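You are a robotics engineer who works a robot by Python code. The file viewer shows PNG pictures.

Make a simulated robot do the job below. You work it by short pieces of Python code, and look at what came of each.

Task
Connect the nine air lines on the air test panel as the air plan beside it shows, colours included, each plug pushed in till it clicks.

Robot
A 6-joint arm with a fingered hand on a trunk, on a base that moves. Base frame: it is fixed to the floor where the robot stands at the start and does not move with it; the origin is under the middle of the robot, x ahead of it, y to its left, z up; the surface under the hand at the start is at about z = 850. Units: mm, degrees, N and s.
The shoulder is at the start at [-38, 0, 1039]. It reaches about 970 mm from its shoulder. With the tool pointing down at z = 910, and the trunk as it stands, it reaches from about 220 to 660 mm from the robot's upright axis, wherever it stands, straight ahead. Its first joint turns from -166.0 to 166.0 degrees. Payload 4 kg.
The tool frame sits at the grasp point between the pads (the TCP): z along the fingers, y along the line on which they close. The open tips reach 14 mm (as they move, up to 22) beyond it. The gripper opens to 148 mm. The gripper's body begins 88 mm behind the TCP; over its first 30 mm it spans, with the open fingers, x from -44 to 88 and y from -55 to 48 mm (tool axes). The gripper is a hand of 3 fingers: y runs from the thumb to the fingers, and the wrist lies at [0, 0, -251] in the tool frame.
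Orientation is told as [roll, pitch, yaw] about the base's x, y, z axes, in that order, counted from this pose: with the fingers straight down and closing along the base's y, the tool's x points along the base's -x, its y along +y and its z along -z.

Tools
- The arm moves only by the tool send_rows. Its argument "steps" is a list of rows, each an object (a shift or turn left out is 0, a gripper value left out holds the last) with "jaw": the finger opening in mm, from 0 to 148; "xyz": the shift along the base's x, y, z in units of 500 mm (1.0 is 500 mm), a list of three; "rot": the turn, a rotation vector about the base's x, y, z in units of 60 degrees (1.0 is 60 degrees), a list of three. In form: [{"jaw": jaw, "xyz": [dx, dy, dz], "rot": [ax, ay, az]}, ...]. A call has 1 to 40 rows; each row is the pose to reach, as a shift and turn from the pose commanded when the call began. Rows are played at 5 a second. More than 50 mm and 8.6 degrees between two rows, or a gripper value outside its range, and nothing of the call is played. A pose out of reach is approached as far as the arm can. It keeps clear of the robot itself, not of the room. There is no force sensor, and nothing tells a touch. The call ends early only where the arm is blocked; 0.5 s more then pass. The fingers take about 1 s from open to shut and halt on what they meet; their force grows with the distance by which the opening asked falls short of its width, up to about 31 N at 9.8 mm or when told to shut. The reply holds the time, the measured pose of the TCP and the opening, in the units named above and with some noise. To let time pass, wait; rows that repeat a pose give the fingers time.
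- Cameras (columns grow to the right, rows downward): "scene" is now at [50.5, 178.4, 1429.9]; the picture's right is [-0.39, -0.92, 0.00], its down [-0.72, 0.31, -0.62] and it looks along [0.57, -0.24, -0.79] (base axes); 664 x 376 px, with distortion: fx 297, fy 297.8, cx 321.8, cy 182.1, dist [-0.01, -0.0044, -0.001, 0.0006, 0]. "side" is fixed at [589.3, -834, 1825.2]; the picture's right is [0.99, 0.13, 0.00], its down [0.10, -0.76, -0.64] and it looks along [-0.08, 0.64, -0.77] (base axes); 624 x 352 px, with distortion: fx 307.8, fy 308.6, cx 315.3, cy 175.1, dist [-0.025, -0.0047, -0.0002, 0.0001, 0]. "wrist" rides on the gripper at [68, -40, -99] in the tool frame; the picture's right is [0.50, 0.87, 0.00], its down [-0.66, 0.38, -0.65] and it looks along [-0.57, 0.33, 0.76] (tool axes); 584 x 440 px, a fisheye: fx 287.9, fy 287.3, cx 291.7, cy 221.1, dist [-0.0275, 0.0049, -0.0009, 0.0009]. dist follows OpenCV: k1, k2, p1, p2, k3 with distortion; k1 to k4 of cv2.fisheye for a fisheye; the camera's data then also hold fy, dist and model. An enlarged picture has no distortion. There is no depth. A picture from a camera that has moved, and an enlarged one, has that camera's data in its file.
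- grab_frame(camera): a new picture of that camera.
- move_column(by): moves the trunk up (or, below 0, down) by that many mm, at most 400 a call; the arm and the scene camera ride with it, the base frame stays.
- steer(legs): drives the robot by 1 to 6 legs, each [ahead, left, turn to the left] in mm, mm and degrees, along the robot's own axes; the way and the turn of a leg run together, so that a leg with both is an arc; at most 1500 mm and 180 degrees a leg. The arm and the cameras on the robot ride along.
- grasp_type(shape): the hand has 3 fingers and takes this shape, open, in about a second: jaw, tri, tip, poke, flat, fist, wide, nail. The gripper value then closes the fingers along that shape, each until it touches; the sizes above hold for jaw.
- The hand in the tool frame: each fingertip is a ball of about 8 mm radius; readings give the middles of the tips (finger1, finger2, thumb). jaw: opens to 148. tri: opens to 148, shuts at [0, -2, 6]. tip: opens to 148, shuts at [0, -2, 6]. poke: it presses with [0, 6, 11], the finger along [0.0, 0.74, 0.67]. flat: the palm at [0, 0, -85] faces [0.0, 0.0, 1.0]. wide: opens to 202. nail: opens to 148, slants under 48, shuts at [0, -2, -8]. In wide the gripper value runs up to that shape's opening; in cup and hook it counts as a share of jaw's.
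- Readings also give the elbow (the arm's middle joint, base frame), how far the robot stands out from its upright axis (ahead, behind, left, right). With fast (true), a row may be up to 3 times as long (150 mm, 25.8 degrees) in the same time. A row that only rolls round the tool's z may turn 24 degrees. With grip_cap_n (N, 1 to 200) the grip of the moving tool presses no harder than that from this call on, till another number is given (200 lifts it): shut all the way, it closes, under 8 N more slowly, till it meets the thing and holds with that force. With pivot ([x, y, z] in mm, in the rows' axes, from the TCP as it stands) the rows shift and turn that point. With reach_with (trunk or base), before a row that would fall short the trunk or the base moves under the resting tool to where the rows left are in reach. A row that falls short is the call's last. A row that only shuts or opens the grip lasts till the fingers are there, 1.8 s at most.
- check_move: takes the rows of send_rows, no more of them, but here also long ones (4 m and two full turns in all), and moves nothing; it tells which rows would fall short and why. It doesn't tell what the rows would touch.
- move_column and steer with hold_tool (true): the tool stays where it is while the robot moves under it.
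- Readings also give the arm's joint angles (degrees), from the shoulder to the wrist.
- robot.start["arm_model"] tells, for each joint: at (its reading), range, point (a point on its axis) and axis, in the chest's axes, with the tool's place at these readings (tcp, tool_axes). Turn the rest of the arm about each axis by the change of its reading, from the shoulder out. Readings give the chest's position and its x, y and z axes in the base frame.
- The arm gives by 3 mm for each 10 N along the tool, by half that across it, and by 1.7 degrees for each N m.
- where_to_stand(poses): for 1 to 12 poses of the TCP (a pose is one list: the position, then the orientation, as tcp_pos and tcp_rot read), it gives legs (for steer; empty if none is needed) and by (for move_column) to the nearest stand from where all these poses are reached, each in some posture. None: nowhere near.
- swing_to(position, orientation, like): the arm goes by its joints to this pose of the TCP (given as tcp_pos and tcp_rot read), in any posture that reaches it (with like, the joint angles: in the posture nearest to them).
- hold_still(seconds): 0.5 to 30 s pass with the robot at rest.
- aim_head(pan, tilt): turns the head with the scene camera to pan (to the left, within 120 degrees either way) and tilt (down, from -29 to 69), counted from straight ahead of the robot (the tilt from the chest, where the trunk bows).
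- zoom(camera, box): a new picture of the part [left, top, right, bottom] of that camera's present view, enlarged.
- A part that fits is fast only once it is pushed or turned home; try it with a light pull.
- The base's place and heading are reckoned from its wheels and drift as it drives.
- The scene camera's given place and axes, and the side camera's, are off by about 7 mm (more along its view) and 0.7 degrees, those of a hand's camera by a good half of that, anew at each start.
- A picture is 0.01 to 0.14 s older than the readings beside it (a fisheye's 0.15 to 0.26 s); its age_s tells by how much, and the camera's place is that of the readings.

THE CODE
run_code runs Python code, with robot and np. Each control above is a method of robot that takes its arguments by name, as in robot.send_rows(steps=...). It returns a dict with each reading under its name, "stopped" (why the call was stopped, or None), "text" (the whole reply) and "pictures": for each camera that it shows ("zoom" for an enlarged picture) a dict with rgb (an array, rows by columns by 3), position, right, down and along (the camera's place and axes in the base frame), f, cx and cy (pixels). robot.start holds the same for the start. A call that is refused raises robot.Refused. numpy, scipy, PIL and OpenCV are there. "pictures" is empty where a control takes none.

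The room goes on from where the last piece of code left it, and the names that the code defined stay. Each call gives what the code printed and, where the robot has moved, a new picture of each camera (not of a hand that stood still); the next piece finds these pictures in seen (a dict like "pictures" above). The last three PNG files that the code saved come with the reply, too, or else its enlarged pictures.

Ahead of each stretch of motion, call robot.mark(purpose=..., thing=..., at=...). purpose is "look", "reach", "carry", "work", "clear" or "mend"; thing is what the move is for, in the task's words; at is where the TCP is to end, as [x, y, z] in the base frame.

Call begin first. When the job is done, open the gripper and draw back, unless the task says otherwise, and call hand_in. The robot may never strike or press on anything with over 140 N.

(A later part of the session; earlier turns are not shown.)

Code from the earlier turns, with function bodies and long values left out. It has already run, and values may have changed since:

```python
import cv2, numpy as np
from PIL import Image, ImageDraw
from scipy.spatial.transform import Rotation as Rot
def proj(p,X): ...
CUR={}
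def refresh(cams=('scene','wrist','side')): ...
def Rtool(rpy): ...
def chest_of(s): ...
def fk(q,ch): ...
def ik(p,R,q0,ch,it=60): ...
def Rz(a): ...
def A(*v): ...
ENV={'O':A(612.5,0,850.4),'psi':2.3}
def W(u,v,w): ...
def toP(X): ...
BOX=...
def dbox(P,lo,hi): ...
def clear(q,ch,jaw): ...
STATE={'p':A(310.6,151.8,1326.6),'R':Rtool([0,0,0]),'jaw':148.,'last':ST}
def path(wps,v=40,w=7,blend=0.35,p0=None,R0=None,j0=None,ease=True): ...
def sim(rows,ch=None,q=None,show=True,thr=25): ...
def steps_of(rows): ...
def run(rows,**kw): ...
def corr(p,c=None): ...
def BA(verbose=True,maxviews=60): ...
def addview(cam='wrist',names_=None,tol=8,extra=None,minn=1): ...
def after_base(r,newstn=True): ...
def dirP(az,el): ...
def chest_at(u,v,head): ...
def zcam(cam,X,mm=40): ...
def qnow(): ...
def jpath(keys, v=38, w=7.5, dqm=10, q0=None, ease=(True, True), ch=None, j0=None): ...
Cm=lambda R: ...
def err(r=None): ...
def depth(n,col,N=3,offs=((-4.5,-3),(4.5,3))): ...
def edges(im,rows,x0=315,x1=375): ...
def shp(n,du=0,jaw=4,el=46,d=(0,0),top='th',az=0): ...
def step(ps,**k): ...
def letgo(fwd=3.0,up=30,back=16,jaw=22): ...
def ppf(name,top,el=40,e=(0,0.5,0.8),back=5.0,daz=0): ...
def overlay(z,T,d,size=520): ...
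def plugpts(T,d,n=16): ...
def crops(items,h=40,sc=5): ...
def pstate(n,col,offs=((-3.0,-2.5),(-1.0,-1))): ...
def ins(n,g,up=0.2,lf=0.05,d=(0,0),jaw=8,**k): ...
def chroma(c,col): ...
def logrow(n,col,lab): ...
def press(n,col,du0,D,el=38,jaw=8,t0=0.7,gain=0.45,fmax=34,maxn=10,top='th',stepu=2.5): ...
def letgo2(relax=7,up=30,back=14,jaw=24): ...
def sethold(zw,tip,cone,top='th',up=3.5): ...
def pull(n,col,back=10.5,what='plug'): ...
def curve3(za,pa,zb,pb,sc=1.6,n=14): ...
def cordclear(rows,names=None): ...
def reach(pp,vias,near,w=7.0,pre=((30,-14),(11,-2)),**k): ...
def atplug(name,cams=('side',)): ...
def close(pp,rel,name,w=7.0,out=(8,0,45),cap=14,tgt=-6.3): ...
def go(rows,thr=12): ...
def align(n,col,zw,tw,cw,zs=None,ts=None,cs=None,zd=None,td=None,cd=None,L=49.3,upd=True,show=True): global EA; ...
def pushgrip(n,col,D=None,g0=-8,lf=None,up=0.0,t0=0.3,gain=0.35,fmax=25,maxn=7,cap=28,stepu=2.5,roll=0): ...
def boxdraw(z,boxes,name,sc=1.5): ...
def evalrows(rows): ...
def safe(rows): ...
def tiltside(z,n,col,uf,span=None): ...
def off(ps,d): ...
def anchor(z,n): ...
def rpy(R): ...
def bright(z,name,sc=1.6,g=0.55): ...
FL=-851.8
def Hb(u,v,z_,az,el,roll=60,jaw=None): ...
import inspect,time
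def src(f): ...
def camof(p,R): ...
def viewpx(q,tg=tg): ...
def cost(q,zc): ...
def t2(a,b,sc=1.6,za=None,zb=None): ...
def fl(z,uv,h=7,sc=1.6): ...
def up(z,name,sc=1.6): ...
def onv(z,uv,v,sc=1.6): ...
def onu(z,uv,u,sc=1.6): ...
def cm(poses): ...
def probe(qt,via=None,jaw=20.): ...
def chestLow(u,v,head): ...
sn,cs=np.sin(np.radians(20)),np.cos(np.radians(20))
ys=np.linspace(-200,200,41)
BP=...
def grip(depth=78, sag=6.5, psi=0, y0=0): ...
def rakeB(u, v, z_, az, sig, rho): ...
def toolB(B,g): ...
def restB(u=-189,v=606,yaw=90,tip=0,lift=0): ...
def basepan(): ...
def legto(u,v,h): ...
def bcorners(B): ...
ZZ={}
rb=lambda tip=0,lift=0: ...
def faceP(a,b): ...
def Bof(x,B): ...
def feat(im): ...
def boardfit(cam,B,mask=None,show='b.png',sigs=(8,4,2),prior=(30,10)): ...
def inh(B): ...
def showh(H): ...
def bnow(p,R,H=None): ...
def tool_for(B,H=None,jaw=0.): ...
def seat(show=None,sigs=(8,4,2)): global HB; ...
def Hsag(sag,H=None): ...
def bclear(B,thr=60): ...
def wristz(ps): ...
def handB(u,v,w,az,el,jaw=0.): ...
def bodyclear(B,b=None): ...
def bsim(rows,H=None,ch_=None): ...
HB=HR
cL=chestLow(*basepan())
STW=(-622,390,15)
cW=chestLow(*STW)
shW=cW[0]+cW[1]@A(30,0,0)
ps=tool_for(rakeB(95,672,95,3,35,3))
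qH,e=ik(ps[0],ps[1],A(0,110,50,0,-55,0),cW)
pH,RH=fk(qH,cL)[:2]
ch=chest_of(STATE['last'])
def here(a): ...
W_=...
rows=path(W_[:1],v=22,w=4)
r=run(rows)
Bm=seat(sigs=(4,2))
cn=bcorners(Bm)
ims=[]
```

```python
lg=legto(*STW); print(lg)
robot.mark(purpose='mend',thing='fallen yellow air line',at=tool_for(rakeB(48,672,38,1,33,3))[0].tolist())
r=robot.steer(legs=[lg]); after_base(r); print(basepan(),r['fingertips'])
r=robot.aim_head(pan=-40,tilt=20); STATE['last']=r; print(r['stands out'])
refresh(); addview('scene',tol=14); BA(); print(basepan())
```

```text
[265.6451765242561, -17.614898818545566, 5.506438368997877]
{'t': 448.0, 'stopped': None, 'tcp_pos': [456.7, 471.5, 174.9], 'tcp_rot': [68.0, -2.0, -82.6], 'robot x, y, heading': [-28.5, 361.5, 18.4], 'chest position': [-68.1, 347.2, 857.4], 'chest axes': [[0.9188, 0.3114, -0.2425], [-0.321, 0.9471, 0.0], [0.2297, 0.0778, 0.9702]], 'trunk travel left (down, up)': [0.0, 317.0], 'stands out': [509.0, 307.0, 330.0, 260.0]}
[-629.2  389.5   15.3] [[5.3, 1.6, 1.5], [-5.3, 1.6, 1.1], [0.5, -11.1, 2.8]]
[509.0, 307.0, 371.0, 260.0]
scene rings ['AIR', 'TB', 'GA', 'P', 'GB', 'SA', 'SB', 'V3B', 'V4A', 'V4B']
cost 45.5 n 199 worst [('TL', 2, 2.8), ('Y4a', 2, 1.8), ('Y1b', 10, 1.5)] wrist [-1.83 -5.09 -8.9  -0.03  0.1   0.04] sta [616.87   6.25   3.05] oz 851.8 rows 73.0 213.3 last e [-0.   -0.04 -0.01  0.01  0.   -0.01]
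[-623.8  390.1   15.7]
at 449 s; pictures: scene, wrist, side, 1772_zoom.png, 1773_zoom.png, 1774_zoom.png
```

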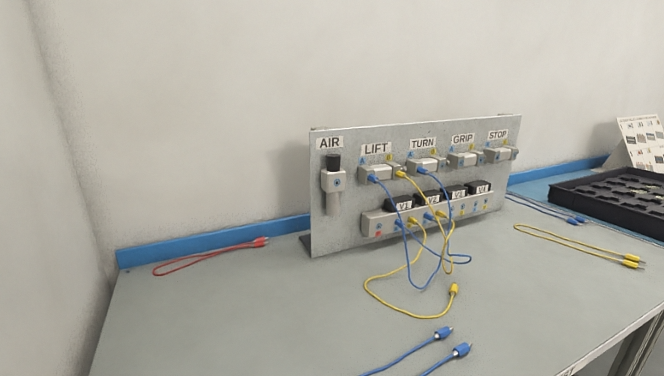

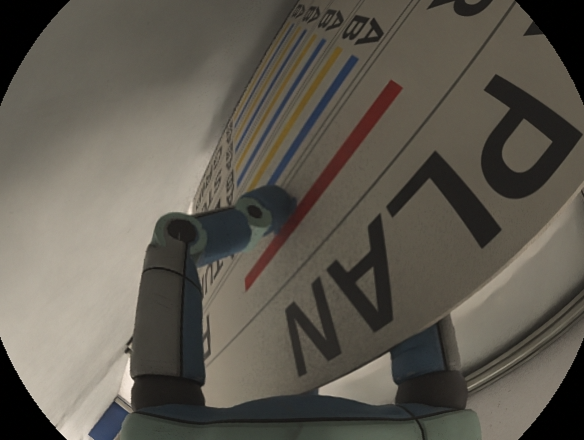

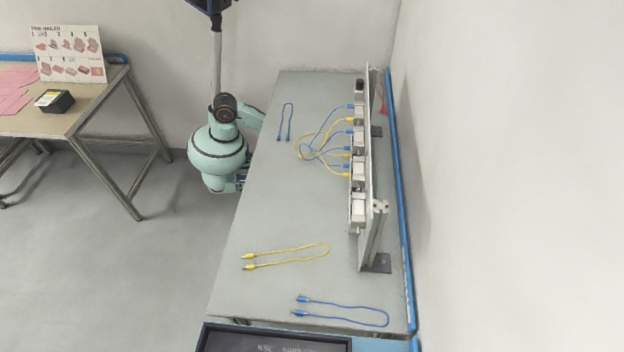

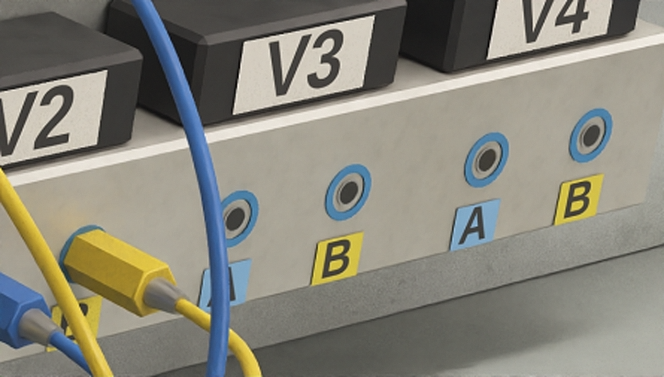

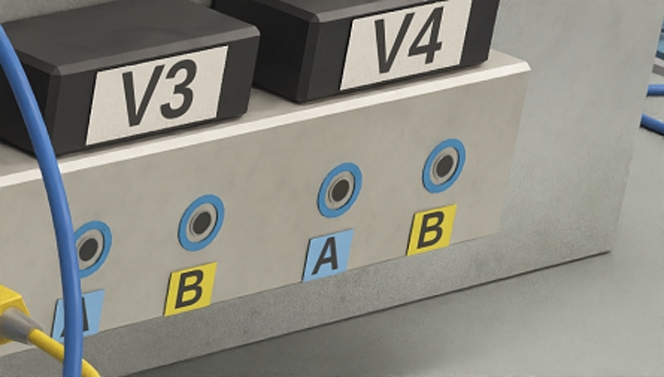

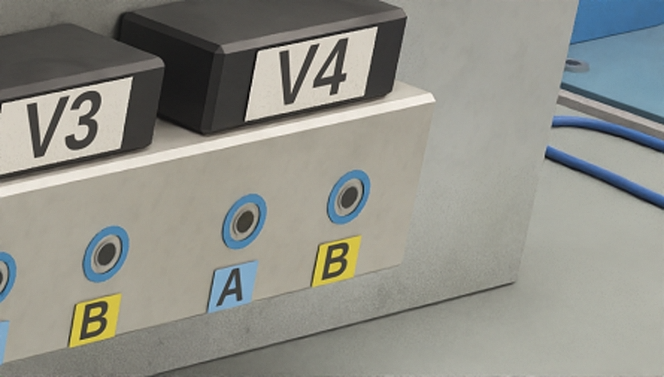

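```python
cw=corr(CUR['wrist'],'wrist'); print(toP(cw['position'])-A(0,0,FL))
L=np.array([W(209,v,FL) for v in np.arange(-900,760,20)]); uv=proj(cw,L); print([(int(v),x.round().tolist()) for v,x in zip(np.arange(-900,760,20),uv)][::8])
z=zcam('wrist',W(209,180,FL),200); sc=1.6; a=(255*(z['rgb']/255.)**0.6).astype(np.uint8); im=Image.fromarray(a).resize((934,934),Image.LANCZOS); d=ImageDraw.Draw(im)
for x in (proj(z,L[30:])+.5)*sc: d.ellipse([x[0]-1.5,x[1]-1.5,x[0]+1.5,x[1]+1.5],fill='red')
im.save('a.png'); zW=z
```

```text
[-252.1  540.3  170.3]
[(-900, [128.0, 358.0]), (-740, [131.0, 348.0]), (-580, [135.0, 335.0]), (-420, [141.0, 319.0]), (-260, [148.0, 298.0]), (-100, [160.0, 270.0]), (60, [176.0, 232.0]), (220, [201.0, 180.0]), (380, [238.0, 113.0]), (540, [289.0, 37.0]), (700, [344.0, -33.0])]
at 449 s; pictures: a.png
```

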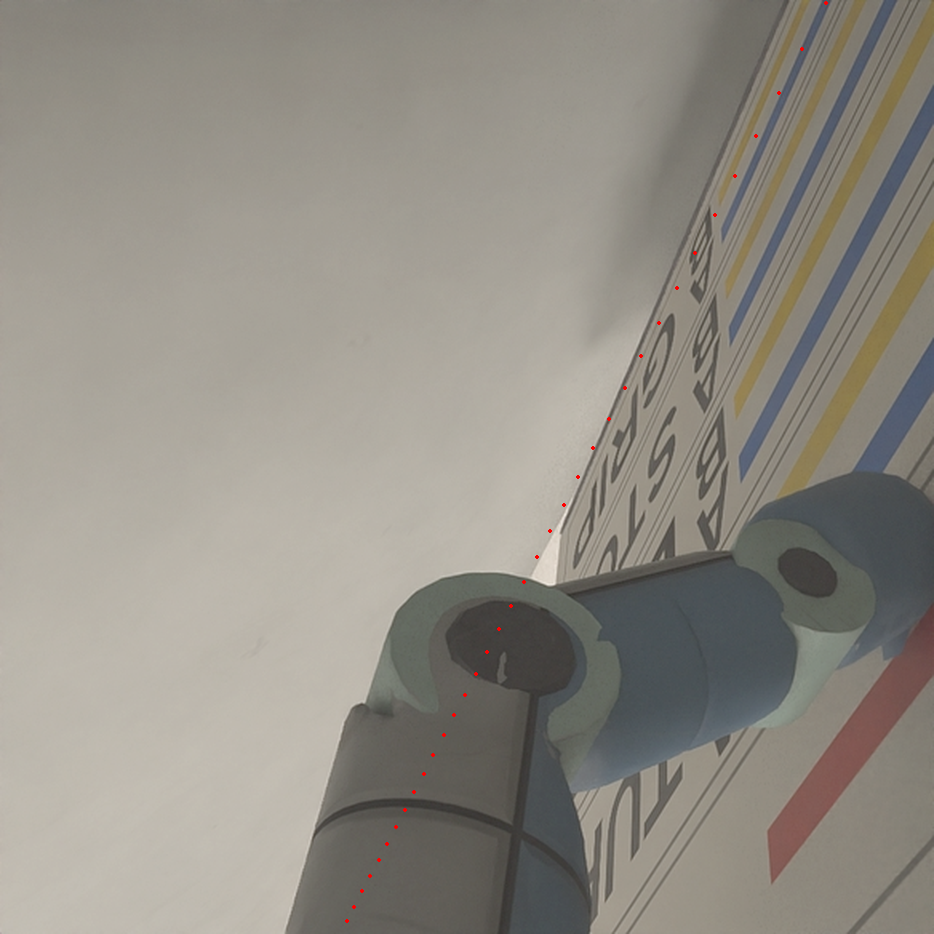

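```python
Bm=seat(sigs=(3,2)); ch=chest_of(STATE['last']); print({k:(toP(v)-A(0,0,FL)).round() for k,v in bcorners(Bm).items()},err(),np.degrees(Rot.from_matrix(Rtool(STATE['last']['tcp_rot'])@STATE['R'].T).as_rotvec()))
BP=np.vstack([BP,np.array([[t*sn+3.8,y,t*cs-1] for t in(280,304) for y in ys])])
for a in[(62,695,21,-1,29.5,8),(72,730,18,-2,29.3,8.5),(84,762,17,-2,29.3,8.5),(84,762,5,-1,32,5),(84,762,-5,1,35.5,2),(55,764,-6,10,36,1),(18,762,-7,20,37,0)]:
    ps=tool_for(rakeB(*a)); q,e=ik(ps[0],ps[1],qnow(),ch); print(a,'wz %.0f'%wristz(ps),q.round(1),round(e,1),bclear(rakeB(*a),25),sorted([(round(d),k) for k,d in clear(q,ch,10).items()])[:1])
```

```text
board fit [-0.1  0.1 -0.1  0.  -0.   0. ] rms 0.41
top edge [  1.    7.6 -75.7] sag 11.1 in-plane -1.2 twist 0.0 left corner [194.4 -51.9 227.6]
{'TN': array([-213.,  670.,  203.]), 'TF': array([-190.,  272.,  221.]), 'BN': array([ 42., 678.,  38.]), 'BF': array([ 66., 280.,  55.]), 'RN': array([ 71., 686., 166.]), 'RF': array([ 95., 287., 184.])} [0.2 0.8 2.2] [0. 0. 0.]
(62, 695, 21, -1, 29.5, 8) wz 245 [ -4.  113.5  55.1  17.7 -74.1  -7.1] 0.0 {'floor': 21, 'stretch': 7} [(76, ('upper', 'table'))]
(72, 730, 18, -2, 29.3, 8.5) wz 242 [ -8.7 115.   48.8  24.1 -70.3 -10.4] 0.0 {'floor': 18, 'stretch': 6} [(83, ('cam', 'stretch'))]
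(84, 762, 17, -2, 29.3, 8.5) wz 241 [-11.6 116.9  41.3  28.2 -65.6 -14. ] 0.0 {'wallL': 16, 'floor': 17, 'stretch': 3, 'stretchR': 18, 'skirt': 14} [(54, ('cam', 'stretch'))]
(84, 762, 5, -1, 32, 5) wz 238 [-10.5 118.   38.3  27.3 -61.3 -11.3] 2.2 {'wallL': 24, 'floor': 5, 'legRL': 25, 'stretch': 7, 'stretchR': 23, 'skirt': 17} [(58, ('cam', 'stretch'))]
(84, 762, -5, 1, 35.5, 2) wz 244 [ -8.4 116.8  39.2  24.  -57.   -7.8] 0.0 {'floor': -5, 'legRL': 16, 'stretch': 5, 'skirt': 21} [(65, ('cam', 'stretch'))]
(55, 764, -6, 10, 36, 1) wz 244 [ -1.6 115.6  43.3   6.3 -58.1  -1.6] 0.0 {'wallL': 24, 'floor': -6, 'stretch': 5, 'skirt': 16} [(80, ('upper', 'table'))]
(18, 762, -7, 20, 37, 0) wz 247 [  5.8 115.1  43.7 -12.8 -57.3   3.9] 0.0 {'wall': 18, 'wallL': 21, 'floor': -7, 'stretch': 19, 'skirt': 14} [(76, ('upper', 'table'))]
at 449 s; pictures: none, as the robot has not moved
```

```python
eB=A(0.2,0.5,1.0)
def RK(*a): p,R,j=tool_for(rakeB(*a)); return (p-eB,R,0.)
wp=[RK(60,688,15,-1,29.5,9.5),RK(68,712,14,-2,29.2,9.5)+(10,),RK(76,724,19,-2,28.8,9.5)+(8,),RK(84,758,19,-2,28.9,9.5)+(10,)]
rows=path(wp,v=14,w=2.5,blend=0.25); s=sim(rows,thr=60); bsim(rows); safe(rows)
for p,R,j in rows: c=bcorners(bnow(p+eB,R)); print((toP(c['BN'])-A(0,0,FL)).round(),(toP(c['TN'])-A(0,0,FL)).round(),end=' | ')
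```

```text
12 rows; ik err 0.0 max dq 4 limit margin 2 min|q5| 67 q [-11.1 116.3  42.7  27.2 -66.6 -14.3] [(58, 'cam-stretch', 11)]
board: {'wallL': (19, 11), 'floor': (13, 4), 'legRL': (30, 11), 'stretch': (2, 11), 'stretchR': (16, 11), 'skirt': (17, 11)}
[ 45. 679.  32.] [-212.  674.  195.] | [ 52. 683.  24.] [-209.  683.  182.] | [ 58. 687.  17.] [-206.  691.  169.] | [ 62. 694.  15.] [-203.  700.  164.] | [ 65. 703.  14.] [-200.  710.  163.] | [ 68. 711.  14.] [-198.  720.  163.] | [ 72. 718.  17.] [-194.  727.  164.] | [ 76. 725.  19.] [-191.  734.  166.] | [ 78. 734.  19.] [-188.  744.  166.] | [ 81. 744.  19.] [-186.  753.  166.] | [ 83. 753.  19.] [-183.  762.  166.] | [ 84. 758.  19.] [-182.  767.  166.] |
at 449 s; pictures: scene, wrist, side
```

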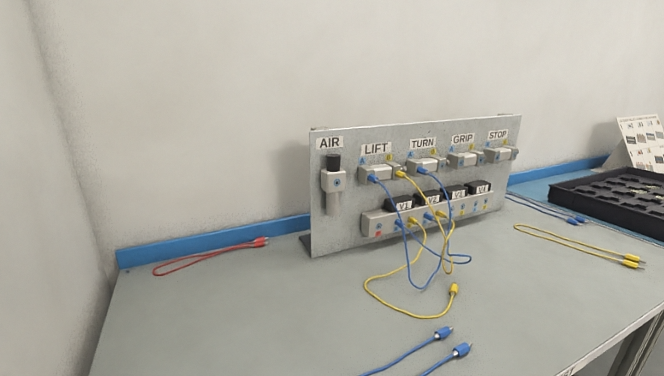

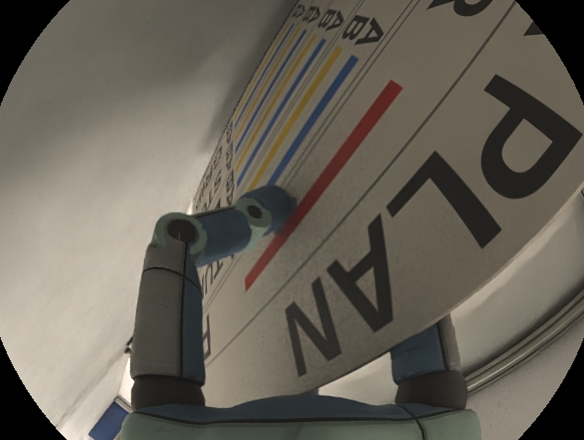

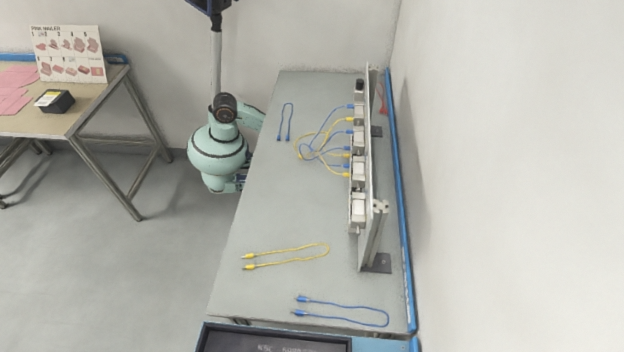

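```python
def bc(B):
    Pp=toP(B[0]+BP@B[1].T); return {k:dbox(Pp,*BOX[k]).min() for k in('stretch','stretchR','legRL','wall','skirt')}
BP=np.vstack([BP,np.array([[304*sn+3.8,y,304*cs-1] for y in np.arange(100,200,2.)]),np.array([[t*sn+3.8,200,t*cs-1] for t in np.arange(240,304,3.)])])
for h in(19,7,-5):
    res_=[]
    for az in range(-4,13,2):
        for sg in np.arange(28,39,0.5):
            for rho in(0,2,4,6,8,10) if h>0 else (1,2,3):
                a=(84-0.2*az,757,h,az,sg,rho); c=bc(rakeB(*a))
                if min(c.values())<3: continue
                ps=tool_for(rakeB(*a))
                if wristz(ps)<236: continue
                q,e=ik(ps[0],ps[1],A(-8,115,43,20,-60,-8),ch)
                if e<0.1: res_.append((round(min(c['stretch'],c['stretchR']-4,c['legRL']-4,c['wall']-6,(118-q[1])*5+2),1),az,sg,rho,round(q[1],1),{k:round(v) for k,v in c.items()}))
    print(h); [print('  ',x) for x in sorted(res_,key=lambda x:-x[0])[:4]]
```

```text
19
   (np.float64(5.1), -2, np.float64(28.0), 10, np.float64(117.4), {'stretch': 5, 'stretchR': 17, 'legRL': 32, 'wall': 88, 'skirt': 17})
   (np.float64(3.5), 0, np.float64(29.5), 6, np.float64(117.6), {'stretch': 3, 'stretchR': 12, 'legRL': 29, 'wall': 83, 'skirt': 22})
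   (np.float64(3.4), -4, np.float64(28.0), 10, np.float64(117.7), {'stretch': 4, 'stretchR': 29, 'legRL': 33, 'wall': 100, 'skirt': 17})
   (np.float64(2.9), 0, np.float64(29.0), 8, np.float64(116.9), {'stretch': 4, 'stretchR': 7, 'legRL': 29, 'wall': 78, 'skirt': 19})
7
   (np.float64(5.9), -2, np.float64(30.0), 10, np.float64(117.0), {'stretch': 8, 'stretchR': 10, 'legRL': 27, 'wall': 81, 'skirt': 15})
   (np.float64(5.8), -2, np.float64(31.0), 8, np.float64(116.8), {'stretch': 6, 'stretchR': 14, 'legRL': 26, 'wall': 85, 'skirt': 18})
   (np.float64(5.7), 10, np.float64(32.0), 6, np.float64(117.2), {'stretch': 8, 'stretchR': 14, 'legRL': 14, 'wall': 12, 'skirt': 17})
   (np.float64(5.6), 8, np.float64(32.0), 6, np.float64(116.7), {'stretch': 7, 'stretchR': 10, 'legRL': 16, 'wall': 24, 'skirt': 18})
-5
   (np.float64(6.9), 6, np.float64(35.0), 3, np.float64(116.9), {'stretch': 7, 'stretchR': 40, 'legRL': 13, 'wall': 39, 'skirt': 22})
   (np.float64(6.5), 4, np.float64(35.0), 3, np.float64(116.7), {'stretch': 6, 'stretchR': 40, 'legRL': 15, 'wall': 52, 'skirt': 23})
   (np.float64(6.1), 2, np.float64(35.0), 3, np.float64(116.7), {'stretch': 6, 'stretchR': 40, 'legRL': 17, 'wall': 66, 'skirt': 24})
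   (np.float64(5.7), 0, np.float64(35.0), 3, np.float64(116.7), {'stretch': 6, 'stretchR': 42, 'legRL': 18, 'wall': 79, 'skirt': 25})
at 449 s; pictures: none, as the robot has not moved
```

```python
wp=[RK(60,688,16,-1,29.5,9.5),RK(68,712,16,-2,29.0,9.5)+(12,),RK(76,725,19,-2,28.7,9.5)+(10,),RK(84,757,18.5,-2,28.6,9.5)+(10,)]
rows=path(wp,v=14,w=2.5,blend=0.3); s=sim(rows,thr=60); bsim(rows); safe(rows)
robot.mark(purpose='mend',thing='fallen yellow air line',at=rows[-1][0].tolist())
r=run(rows); print(r['joint angles'],r['fingertips']); time.sleep(0.3); H0=HB; Bm=seat(sigs=(4,2)); print({k:(toP(v)-A(0,0,FL)).round() for k,v in bcorners(Bm).items()})
```

```text
11 rows; ik err 0.0 max dq 4 limit margin 1 min|q5| 67 q [-11.1 117.   41.7  27.2 -66.6 -14.5] [(60, 'cam-stretch', 10)]
board: {'wallL': (20, 10), 'floor': (15, 3), 'legRL': (31, 10), 'stretch': (4, 10), 'stretchR': (17, 10), 'skirt': (18, 10)}
t 452.8 stopped None tcp [484.1, 568.1, 166.1] [71.8, -8.1, -82.8] err [2.  0.6 3.1] [-0.2  0.2  0.4] open 14.5
[-11.0, 116.2, 0.0, 43.0, 26.8, -66.9, -14.3] [[5.3, 1.6, 1.5], [-5.3, 1.6, 1.1], [0.5, -11.1, 2.8]]
board fit [ 0.2  0.1 -0.2 -0.   0.2  0.3] rms 0.43
top edge [  0.7   7.7 -75.4] sag 11.3 in-plane -0.9 twist -0.1 left corner [195.7 -52.9 226.6]
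{'TN': array([-185.,  766.,  166.]), 'TF': array([-163.,  371.,  225.]), 'BN': array([ 82., 758.,  19.]), 'BF': array([104., 364.,  78.]), 'RN': array([102., 779., 147.]), 'RF': array([124., 385., 207.])}
at 453 s; pictures: scene, wrist, side
```

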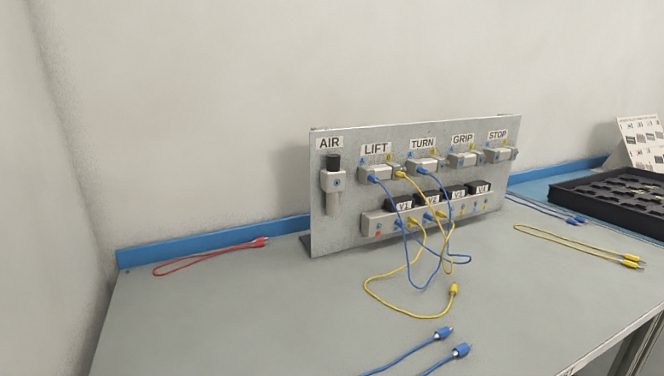

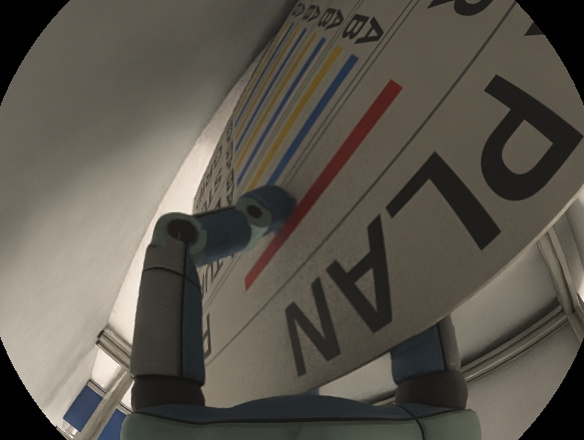

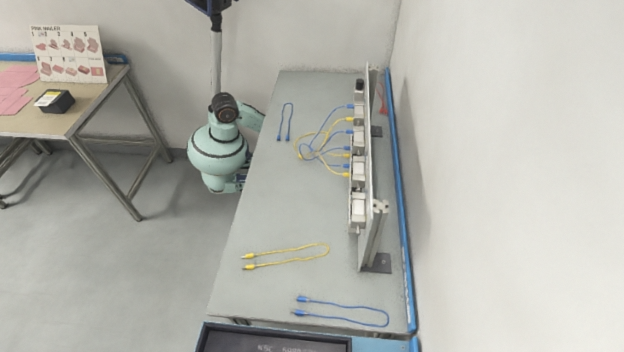

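```python
HR=HB; eB=A(1.5,0.5,2.0)
def RK(*a): p,R,j=tool_for(rakeB(*a),HR); return (p-eB,R,0.)
wp=[RK(86,758,8,-1,31.3,8),RK(85,759,-4,3,35.3,2.5)]
rows=path(wp,v=6,w=2,blend=0.3,ease=False); s=sim(rows,thr=60); bsim(rows,HR); safe(rows)
robot.mark(purpose='mend',thing='fallen yellow air line',at=rows[-1][0].tolist())
r=run(rows); print(r['joint angles'],r['fingertips']); time.sleep(0.3); Bm=seat(sigs=(6,3,2)); print({k:(toP(v)-A(0,0,FL)).round(1) for k,v in bcorners(Bm).items()})
```

```text
6 rows; ik err 0.0 max dq 2 limit margin 1 min|q5| 57 q [ -6.3 117.   38.8  19.7 -56.7  -7.1] []
board: {'wall': (60, 5), 'wallL': (20, 0), 'floor': (-6, 5), 'legRL': (15, 5), 'stretch': (5, 0), 'stretchR': (6, 1), 'skirt': (17, 0)}
t 454.6 stopped None tcp [504.6, 551.8, 143.4] [66.2, -1.3, -81.7] err [0.5 0.1 3.2] [ 0.3 -0.3  0. ] open 14.5
[-6.4, 116.6, 0.0, 39.7, 19.7, -57.4, -6.7] [[5.3, 1.6, 1.5], [-5.3, 1.6, 1.1], [0.5, -11.1, 2.8]]
board fit [ 0.  -0.1  0.2  1.1 -0.6 -0.7] rms 0.49
top edge [  0.6   6.9 -75.7] sag 10.5 in-plane -0.9 twist 1.1 left corner [195.5 -45.8 227.9]
{'TN': array([-161.8,  746.8,  176.4]), 'TF': array([-136.1,  348. ,  183. ]), 'BN': array([ 89.6, 760.1,   5.1]), 'BF': array([115.2, 361.3,  11.7]), 'RN': array([121.9, 764.3, 133. ]), 'RF': array([147.5, 365.5, 139.6])}
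at 455 s; pictures: scene, wrist, side
```

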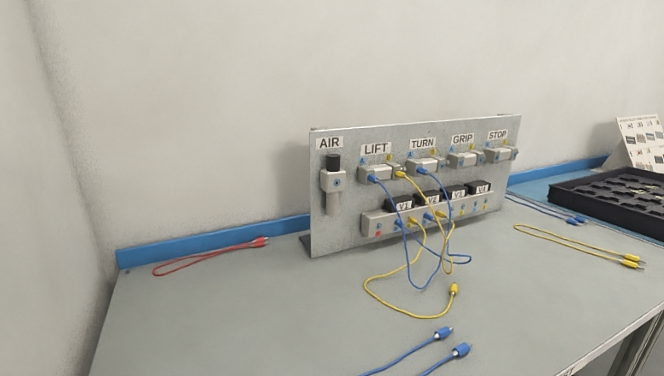

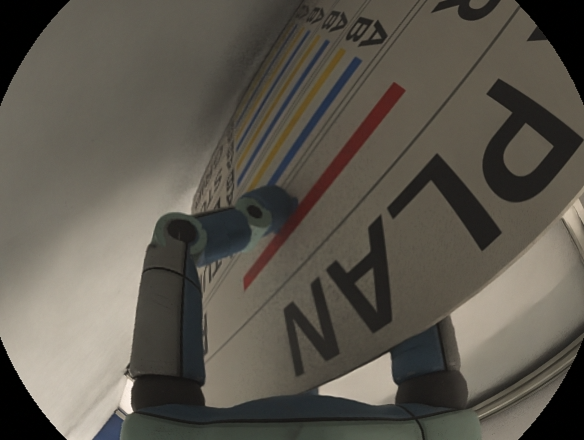

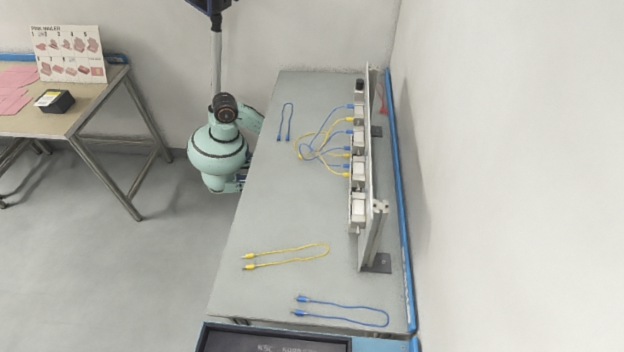

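```python
wp=[RK(52,761,-4,9,35.6,2.5),RK(8,758,-5,22,36.5,2)]
rows=path(wp,v=9,w=2.0,blend=0.4); s=sim(rows,thr=60); bsim(rows,HR); safe(rows)
robot.mark(purpose='mend',thing='fallen yellow air line',at=rows[-1][0].tolist())
r=run(rows); print(r['joint angles'],r['fingertips']); time.sleep(0.3); Bm=seat(sigs=(6,3,2)); print({k:(toP(v)-A(0,0,FL)).round(1) for k,v in bcorners(Bm).items()})
```

```text
11 rows; ik err 0.0 max dq 4 limit margin 1 min|q5| 57 q [  7.5 114.6  44.7 -16.9 -58.7   2.8] []
board: {'wall': (12, 10), 'wallL': (20, 8), 'floor': (-7, 6), 'legRL': (19, 0), 'stretch': (5, 5), 'stretchR': (44, 0), 'skirt': (14, 6)}
t 457.4 stopped None tcp [506.8, 507.9, 143.3] [64.5, -1.1, -62.9] err [-1.4 -0.5  1.8] [-0.1  0.2  0.1] open 14.5
[7.6, 114.1, 0.0, 45.7, -17.1, -58.9, 2.9] [[5.3, 1.6, 1.5], [-5.3, 1.6, 1.1], [0.5, -11.1, 2.8]]
board fit [ 0.5 -0.2 -0.1  0.7 -0.4 -3.9] rms 0.49
top edge [  4.3   6.3 -75.3] sag 10.1 in-plane -3.8 twist 3.2 left corner [182.8 -36.5 239.7]
{'TN': array([-208.8,  673.3,  179.6]), 'TF': array([-80.5, 294.9, 180.4]), 'BN': array([ 26.4, 752.7,   3.2]), 'BF': array([154.7, 374.2,   4.1]), 'RN': array([ 59.4, 764.2, 130.5]), 'RF': array([187.8, 385.7, 131.4])}
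at 457 s; pictures: scene, wrist, side
```

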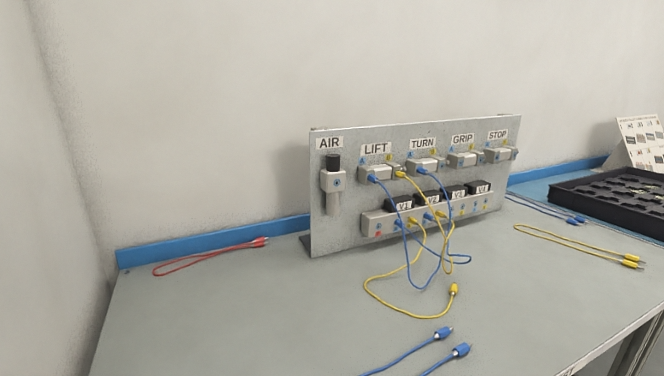

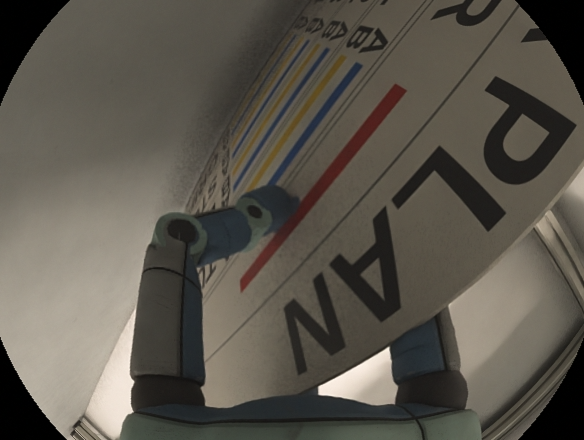

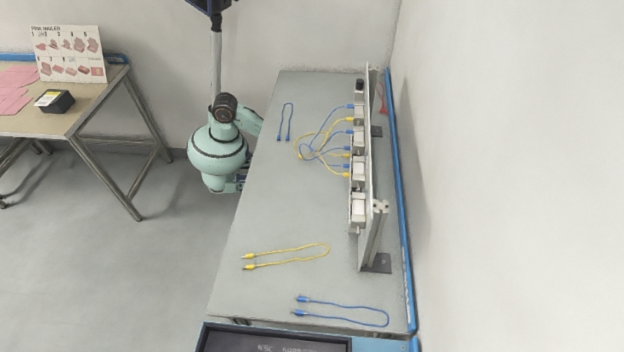

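```python
robot.mark(purpose='mend',thing='fallen yellow air line',at=(STATE['p']-dirP(15.7,0)*280).tolist())
r=robot.steer(legs=[[-280,0,0]]); after_base(r); print(basepan(),r['fingertips'])
r=robot.aim_head(pan=-5,tilt=42); STATE['last']=r
refresh(); addview('scene',tol=14); BA(); print(basepan())
Bm=seat(sigs=(6,3,2)); cn=bcorners(Bm); print({k:(toP(v)-A(0,0,FL)).round(1) for k,v in cn.items()})
z=zcam('scene',W(-120,680,FL+30),300); bright(z,'a.png')
```

```text
{'t': 459.6, 'stopped': None, 'tcp_pos': [241.7, 419.2, 142.1], 'tcp_rot': [64.8, -0.9, -63.0], 'robot x, y, heading': [-291.9, 275.2, 18.6], 'chest position': [-333.3, 259.5, 856.9], 'chest axes': [[0.9193, 0.3101, -0.2424], [-0.3196, 0.9476, 0.0], [0.2297, 0.0774, 0.9702]], 'trunk travel left (down, up)': [0.0, 317.0], 'stands out': [569.0, 307.0, 371.0, 260.0]}
[-893.2  317.    15.5] [[5.3, 1.6, 1.5], [-5.3, 1.6, 1.1], [0.5, -11.1, 2.8]]
scene rings ['AIR', 'P', 'V3A']
cost 45.5 n 202 worst [('TL', 2, 2.8), ('Y4a', 2, 1.8), ('Y1b', 10, 1.5)] wrist [-1.83 -5.09 -8.9  -0.03  0.1   0.04] sta [619.97  10.47   3.23] oz 851.8 rows 73.0 213.3 last e [ 0. -0. -0.  0. -0.  0.]
[-899.   308.2   15.4]
board fit [-0.  -0.1 -0.1 -0.   0.1  0.6] rms 0.48
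top edge [  3.6   6.3 -75.3] sag 10.2 in-plane -3.4 twist 3.0 left corner [184.7 -37.8 238. ]
{'TN': array([-482. ,  595.9,  179.1]), 'TF': array([-351.4,  218.2,  179.5]), 'BN': array([-246.7,  677. ,    3.6]), 'BF': array([-116.1,  299.3,    4. ]), 'RN': array([-214.1,  688.5,  131. ]), 'RF': array([-83.5, 310.8, 131.4])}
at 461 s; pictures: scene, wrist, side, a.png
```

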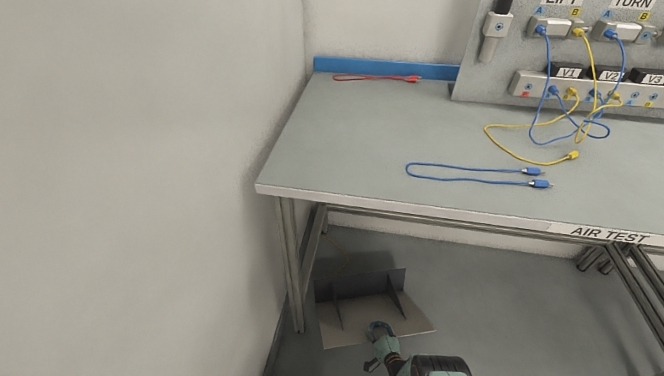

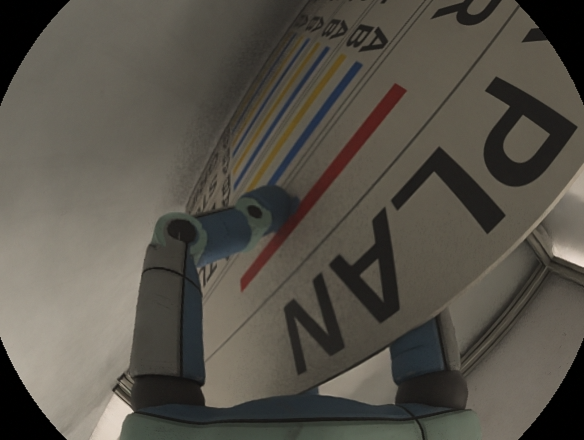

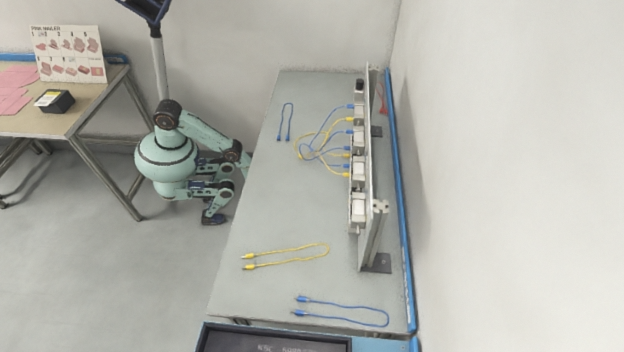

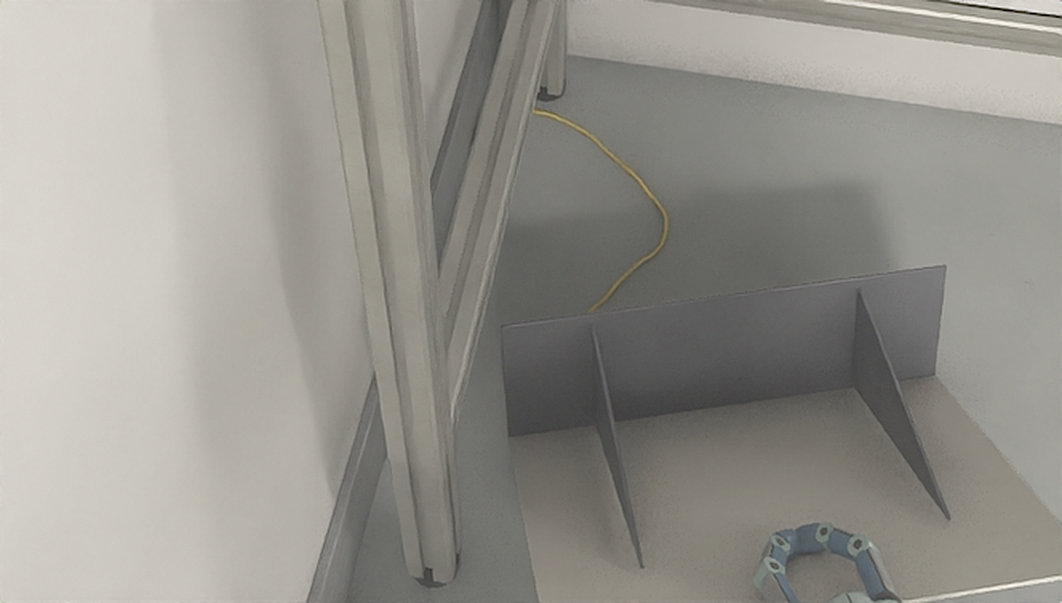

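```python
ch=chest_of(STATE['last']); c0=cn['BN']
def planar(du,dv,da,dz=0,ps=None):
    p,R=(STATE['p'],STATE['R']) if ps is None else ps[:2]; Q=Rz(da); return (c0+Q@(p-c0)+Rz(ENV['psi'])@A(du,dv,dz),Q@R,0.)
wp=[planar(-30,-16,6),planar(-62,-45,13)]
rows=path(wp,v=14,w=3,blend=0.4); s=sim(rows,thr=60); bsim(rows); print(robot.check_move(steps=steps_of(rows))['text'][:200])
qU=A(8,95,78,-3,-70,5); pU,RU=fk(qU,ch)[:2]; print(toP(pU)-A(0,0,FL))
rows2=path([planar(-54,-43,13,35)+(12,),(pU,RU,0.)],v=24,w=4,p0=rows[-1][0],R0=rows[-1][1]); s=sim(rows+rows2,thr=60); bsim(rows2); print(robot.check_move(steps=steps_of(rows+rows2))['text'][:200])
```

```text
6 rows; ik err 4.2 max dq 6 limit margin 0 min|q5| 58 q [ 20.3 118.   34.8 -47.2 -58.2  13.8] []
board: {'floor': (3, 0), 'legFL': (55, 0), 'stretch': (51, 0)}
every row is in reach
fingertips at the last pose, as now bent (base frame): [[241.0, 362.0, 143.0], [247.0, 353.0, 143.0], [241.0, 355.0, 131.0]]
[-353.2  376.9  231.3]
18 rows; ik err 4.2 max dq 6 limit margin 0 min|q5| 58 q [  8.  95.  78.  -3. -70.   5.] []
board: {'floor': (8, 0), 'stretch': (49, 3)}
every row is in reach
fingertips at the last pose, as now bent (base frame): [[248.0, 372.0, 232.0], [249.0, 362.0, 232.0], [244.0, 367.0, 220.0]]
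at 461 s; pictures: scene, wrist, side
```

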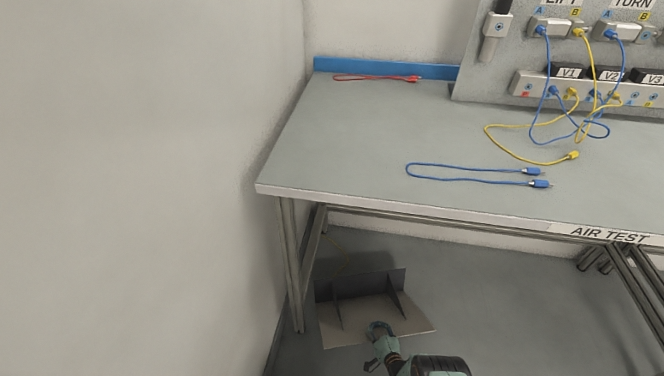

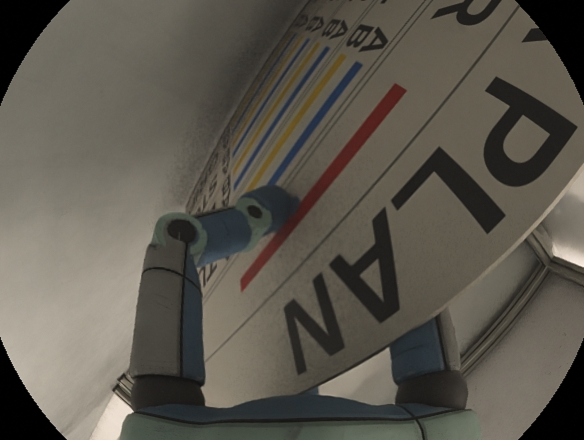

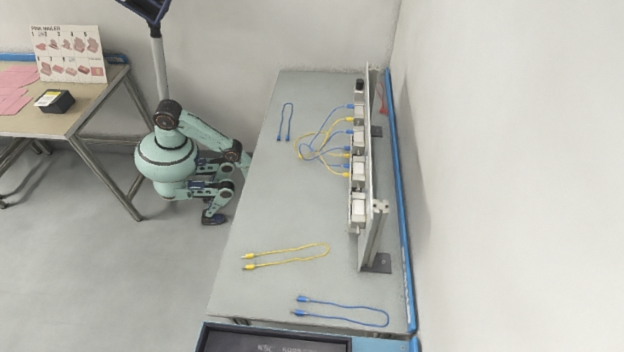

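```python
rows=path([planar(-66,-36,5)],v=14,w=3)
qU=A(8,95,78,-3,-70,5); pU,RU=fk(qU,ch)[:2]
rows2=path([planar(-58,-34,5,35)+(12,),(pU,RU,0.)],v=24,w=4,p0=rows[-1][0],R0=rows[-1][1]); s=sim(rows+rows2,thr=60); bsim(rows+rows2); safe(rows+rows2); assert s['err']<1
robot.mark(purpose='mend',thing='fallen yellow air line',at=rows[-1][0].tolist())
r=run(rows+rows2); print(r['joint angles']); time.sleep(0.3); refresh()
Bm=seat(sigs=(6,3)); z=zcam('scene',W(-150,640,FL+10),330); bright(z,'a.png'); zY=z
```

```text
16 rows; ik err 0.0 max dq 5 limit margin 4 min|q5| 60 q [  8.  95.  78.  -3. -70.   5.] []
board: {'floor': (3, 0), 'legFL': (54, 0), 'stretch': (47, 9)}
t 465.3 stopped None tcp [245.5, 367.7, 230.9] [62.8, 2.9, -78.2] err [-0.6  0.8 -0.4] [-0.   0.2  0.2] open 14.3
[7.8, 95.0, 0.0, 78.1, -3.0, -69.9, 4.9]
board fit [-0.5  0.1 -0.6 -2.4  0.9  1.7] rms 0.35
top edge [  3.8   7.3 -75.1] sag 11.5 in-plane -3.4 twist 0.3 left corner [185.2 -53.2 235.3]
at 465 s; pictures: scene, wrist, side, a.png
```

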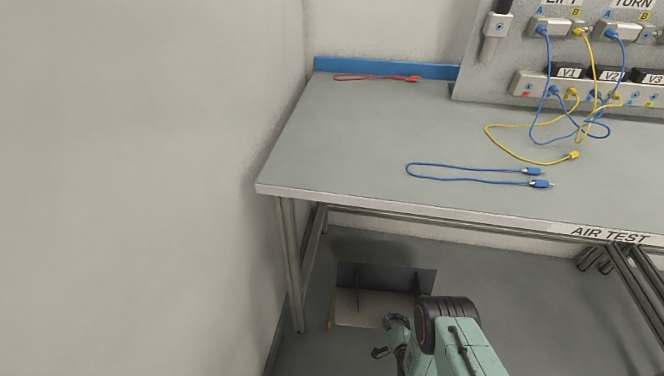

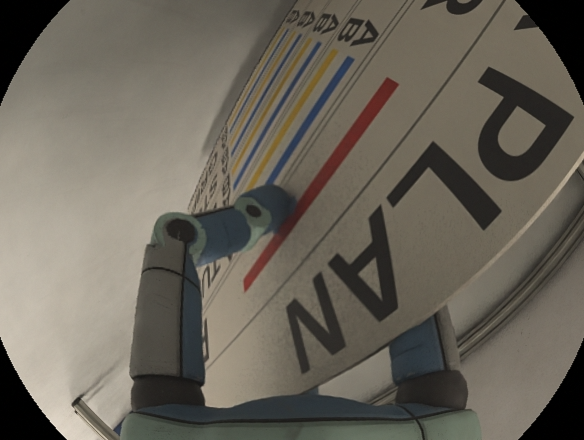

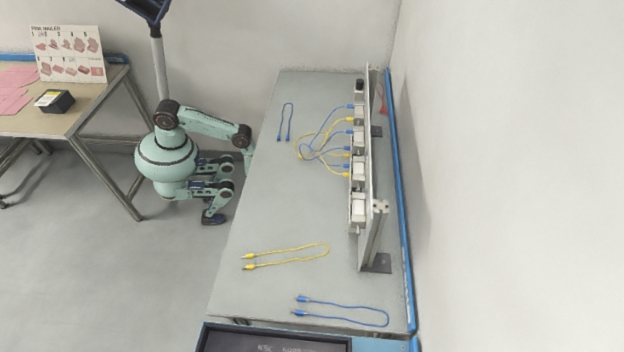

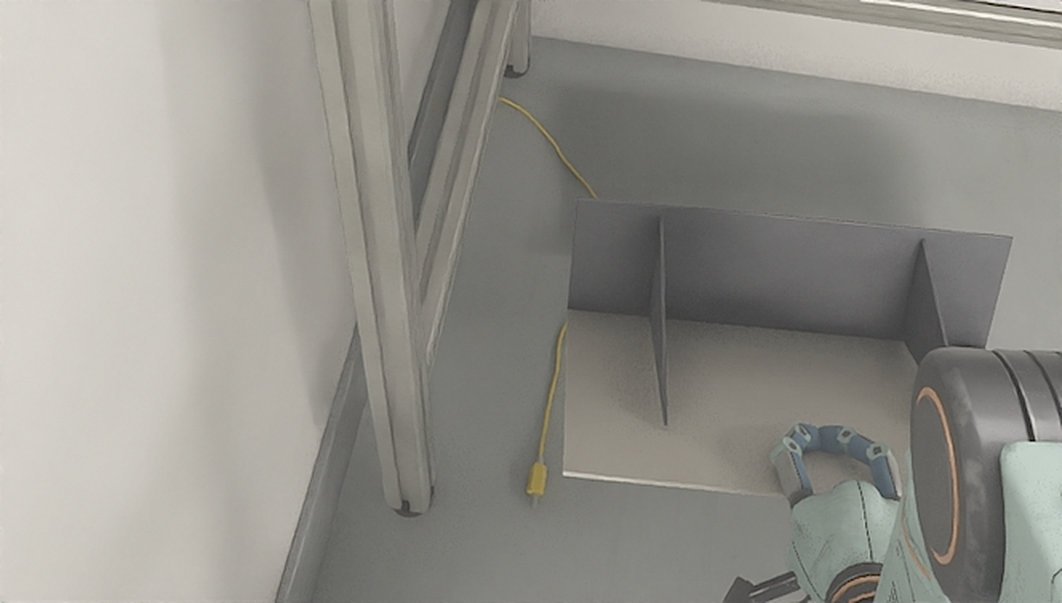

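```python
print(fl(zY,(537,478),7),fl(zY,(533,503),7),fl(zY,(541,457),7))
robot.mark(purpose='mend',thing='plan board',at=(STATE['p']+A(0,0,192)).tolist())
r=robot.move_column(by=192); after_base(r,newstn=False); print(r['joint angles'],r['text'].count('out of reach'))
ch=chest_of(r); q=qnow(); keys=[]
c2=chest_at(-610,385,8); psS=tool_for(restB(-205,570,90,7,62),Hsag(8)); qS,e=ik(psS[0],psS[1],A(-26,8,80,-8,85,-55),c2); print(qS.round(),e)
for a in[(-470,375,-330,7,47),(-505,380,-230,6,55),(-568,380,-80,4,76),(-592,382,60,0,90),(-592,385,215,3,93),(-560,450,285,38,91)]:
    ps=handB(*a); q,e=ik(ps[0],ps[1],q,ch)
    if a[2]==-80: q[3]=0; q[5]=6; q[4]=-6
    keys.append((q,0.)); print(a,q.round(),round(e,1))
keys.append((qS,0.))
rows,qs=jpath(keys,v=34,w=5.8,dqm=9); s=sim(rows,thr=60); bsim(rows); bsim(rows,Hsag(4)); print(robot.check_move(steps=steps_of(rows[:40]))['text'][:100]); print(qs[::3].round())
```

```text
[-327.  605.    7.] [-350.  605.    7.] [-307.  605.    7.]
{'t': 468.6, 'stopped': None, 'tcp_pos': [246.8, 367.5, 423.3], 'tcp_rot': [62.9, 3.1, -78.3], 'robot x, y, heading': [-294.9, 267.6, 18.6], 'chest position': [-358.1, 251.1, 1041.9], 'chest axes': [[0.9315, 0.3142, -0.1835], [-0.3196, 0.9476, 0.0001], [0.1739, 0.0586, 0.983]], 'trunk travel left (down, up)': [-192.0, 125.0], 'stands out': [558.0, 311.0, 342.0, 260.0]}
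[8.0, 97.9, 0.0, 74.5, -3.1, -66.0, 4.8] 0
[-26.  14.  70.  -7.  92. -56.] 0.01312971064031313
(-470, 375, -330, 7, 47) [  5.  72. 116.   2. -62.   2.] 0.0
(-505, 380, -230, 6, 55) [  3.  53. 133.   4. -51.   3.] 0.0
(-568, 380, -80, 4, 76) [  2.  18. 141.   0.  -6.   6.] 0.0
(-592, 382, 60, 0, 90) [  3.  -1. 130.   1.  41.  12.] 0.0
(-592, 385, 215, 3, 93) [  3. -12. 113.   1.  71.   9.] 0.0
(-560, 450, 285, 38, 91) [ -7.  -7.  96.  -2.  81. -15.] 0.0
41 rows; ik err 0.0 max dq 9 limit margin 6 min|q5| 2 q [-26.2  13.9  69.9  -6.8  92.4 -56.2] []
board: {'table': (62, 40), 'body': (60, 20)}
board: {'table': (55, 40)}
every row is in reach
fingertips at the last pose, as now bent (base frame): [[52.0, 578.0, 1136.0],
[[  8.  96.  79.  -3. -66.   4.]
 [  6.  81. 106.   1. -64.   3.]
 [  4.  64. 125.   4. -58.   3.]
 [  3.  44. 136.   4. -42.   3.]
 [  2.  24. 140.   0. -16.   5.]
 [  2.  10. 138.   0.  11.   9.]
 [  3.  -0. 131.   1.  38.  12.]
 [  3.  -9. 121.   1.  60.  11.]
 [  1. -11. 108.   1.  75.   5.]
 [ -4.  -9. 101.  -1.  79.  -7.]
 [ -9.  -6.  94.  -2.  83. -19.]
 [-14.  -2.  86.  -4.  86. -31.]
 [-20.   5.  78.  -5.  90. -43.]
 [-25.  12.  71.  -7.  92. -54.]]
at 469 s; pictures: scene, wrist, side
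```

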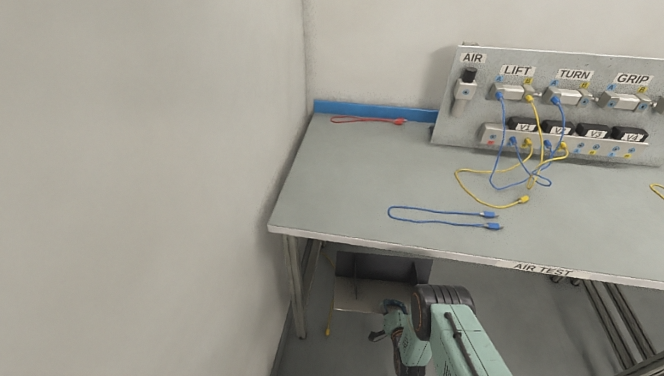

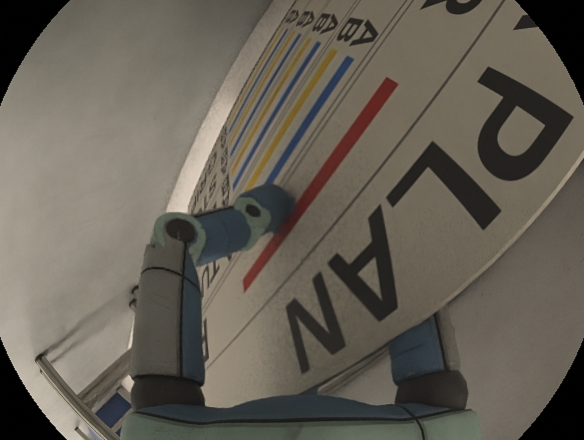

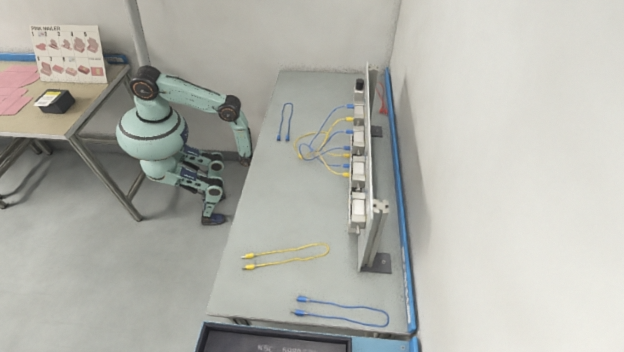

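```python
STS=(-660,382,8); c2=chest_at(*STS); psS=tool_for(restB(-205,565,90,7,55),Hsag(8)); qS,e=ik(psS[0],psS[1],qS,c2); print(qS.round(),e); keys[-1]=(qS,0.)
rows,qs=jpath(keys,v=36,w=6,dqm=9); s=sim(rows,thr=60); bsim(rows); bsim(rows,Hsag(4)); safe(rows)
robot.mark(purpose='mend',thing='plan board',at=psS[0].tolist())
r=run(rows); print(r['joint angles'],r['fingertips']); time.sleep(0.3); HB=Hsag(6); Bm=seat(sigs=(8,4,2)); print({k:toP(v).round() for k,v in bcorners(Bm).items()})
```

```text
[-23.  22.  58.  -7.  96. -60.] 0.00019532250045239054
40 rows; ik err 0.0 max dq 9 limit margin 6 min|q5| 4 q [-22.8  21.8  58.1  -6.6  95.9 -60. ] []
board: {'table': (55, 39), 'body': (60, 20)}
board: {'table': (48, 39)}
t 477.4 stopped None tcp [109.3, 593.6, 1124.0] [-5.0, 2.9, 11.2] err [ 2.5 -1.8 -1.1] [ 0.1 -0.6  0.4] open 13.3
[-22.7, 21.4, 0.0, 58.8, -7.0, 95.0, -60.5] [[4.5, 1.9, 1.6], [-5.4, 3.7, 0.3], [0.2, -10.3, 2.5]]
board fit [-0.2  2.2 -2.9 -0.7  2.   0.7] rms 0.47
top edge [  0.6   2.6 -73.3] sag 6.2 in-plane -1.4 twist -0.3 left corner [192.8 -32.2 234.5]
{'TN': array([-673.,  591.,  352.]), 'TF': array([-278.,  650.,  340.]), 'BN': array([-673.,  531.,   53.]), 'BF': array([-278.,  591.,   41.]), 'RN': array([-692.,  660.,   73.]), 'RF': array([-297.,  720.,   62.])}
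at 477 s; pictures: scene, wrist, side
```

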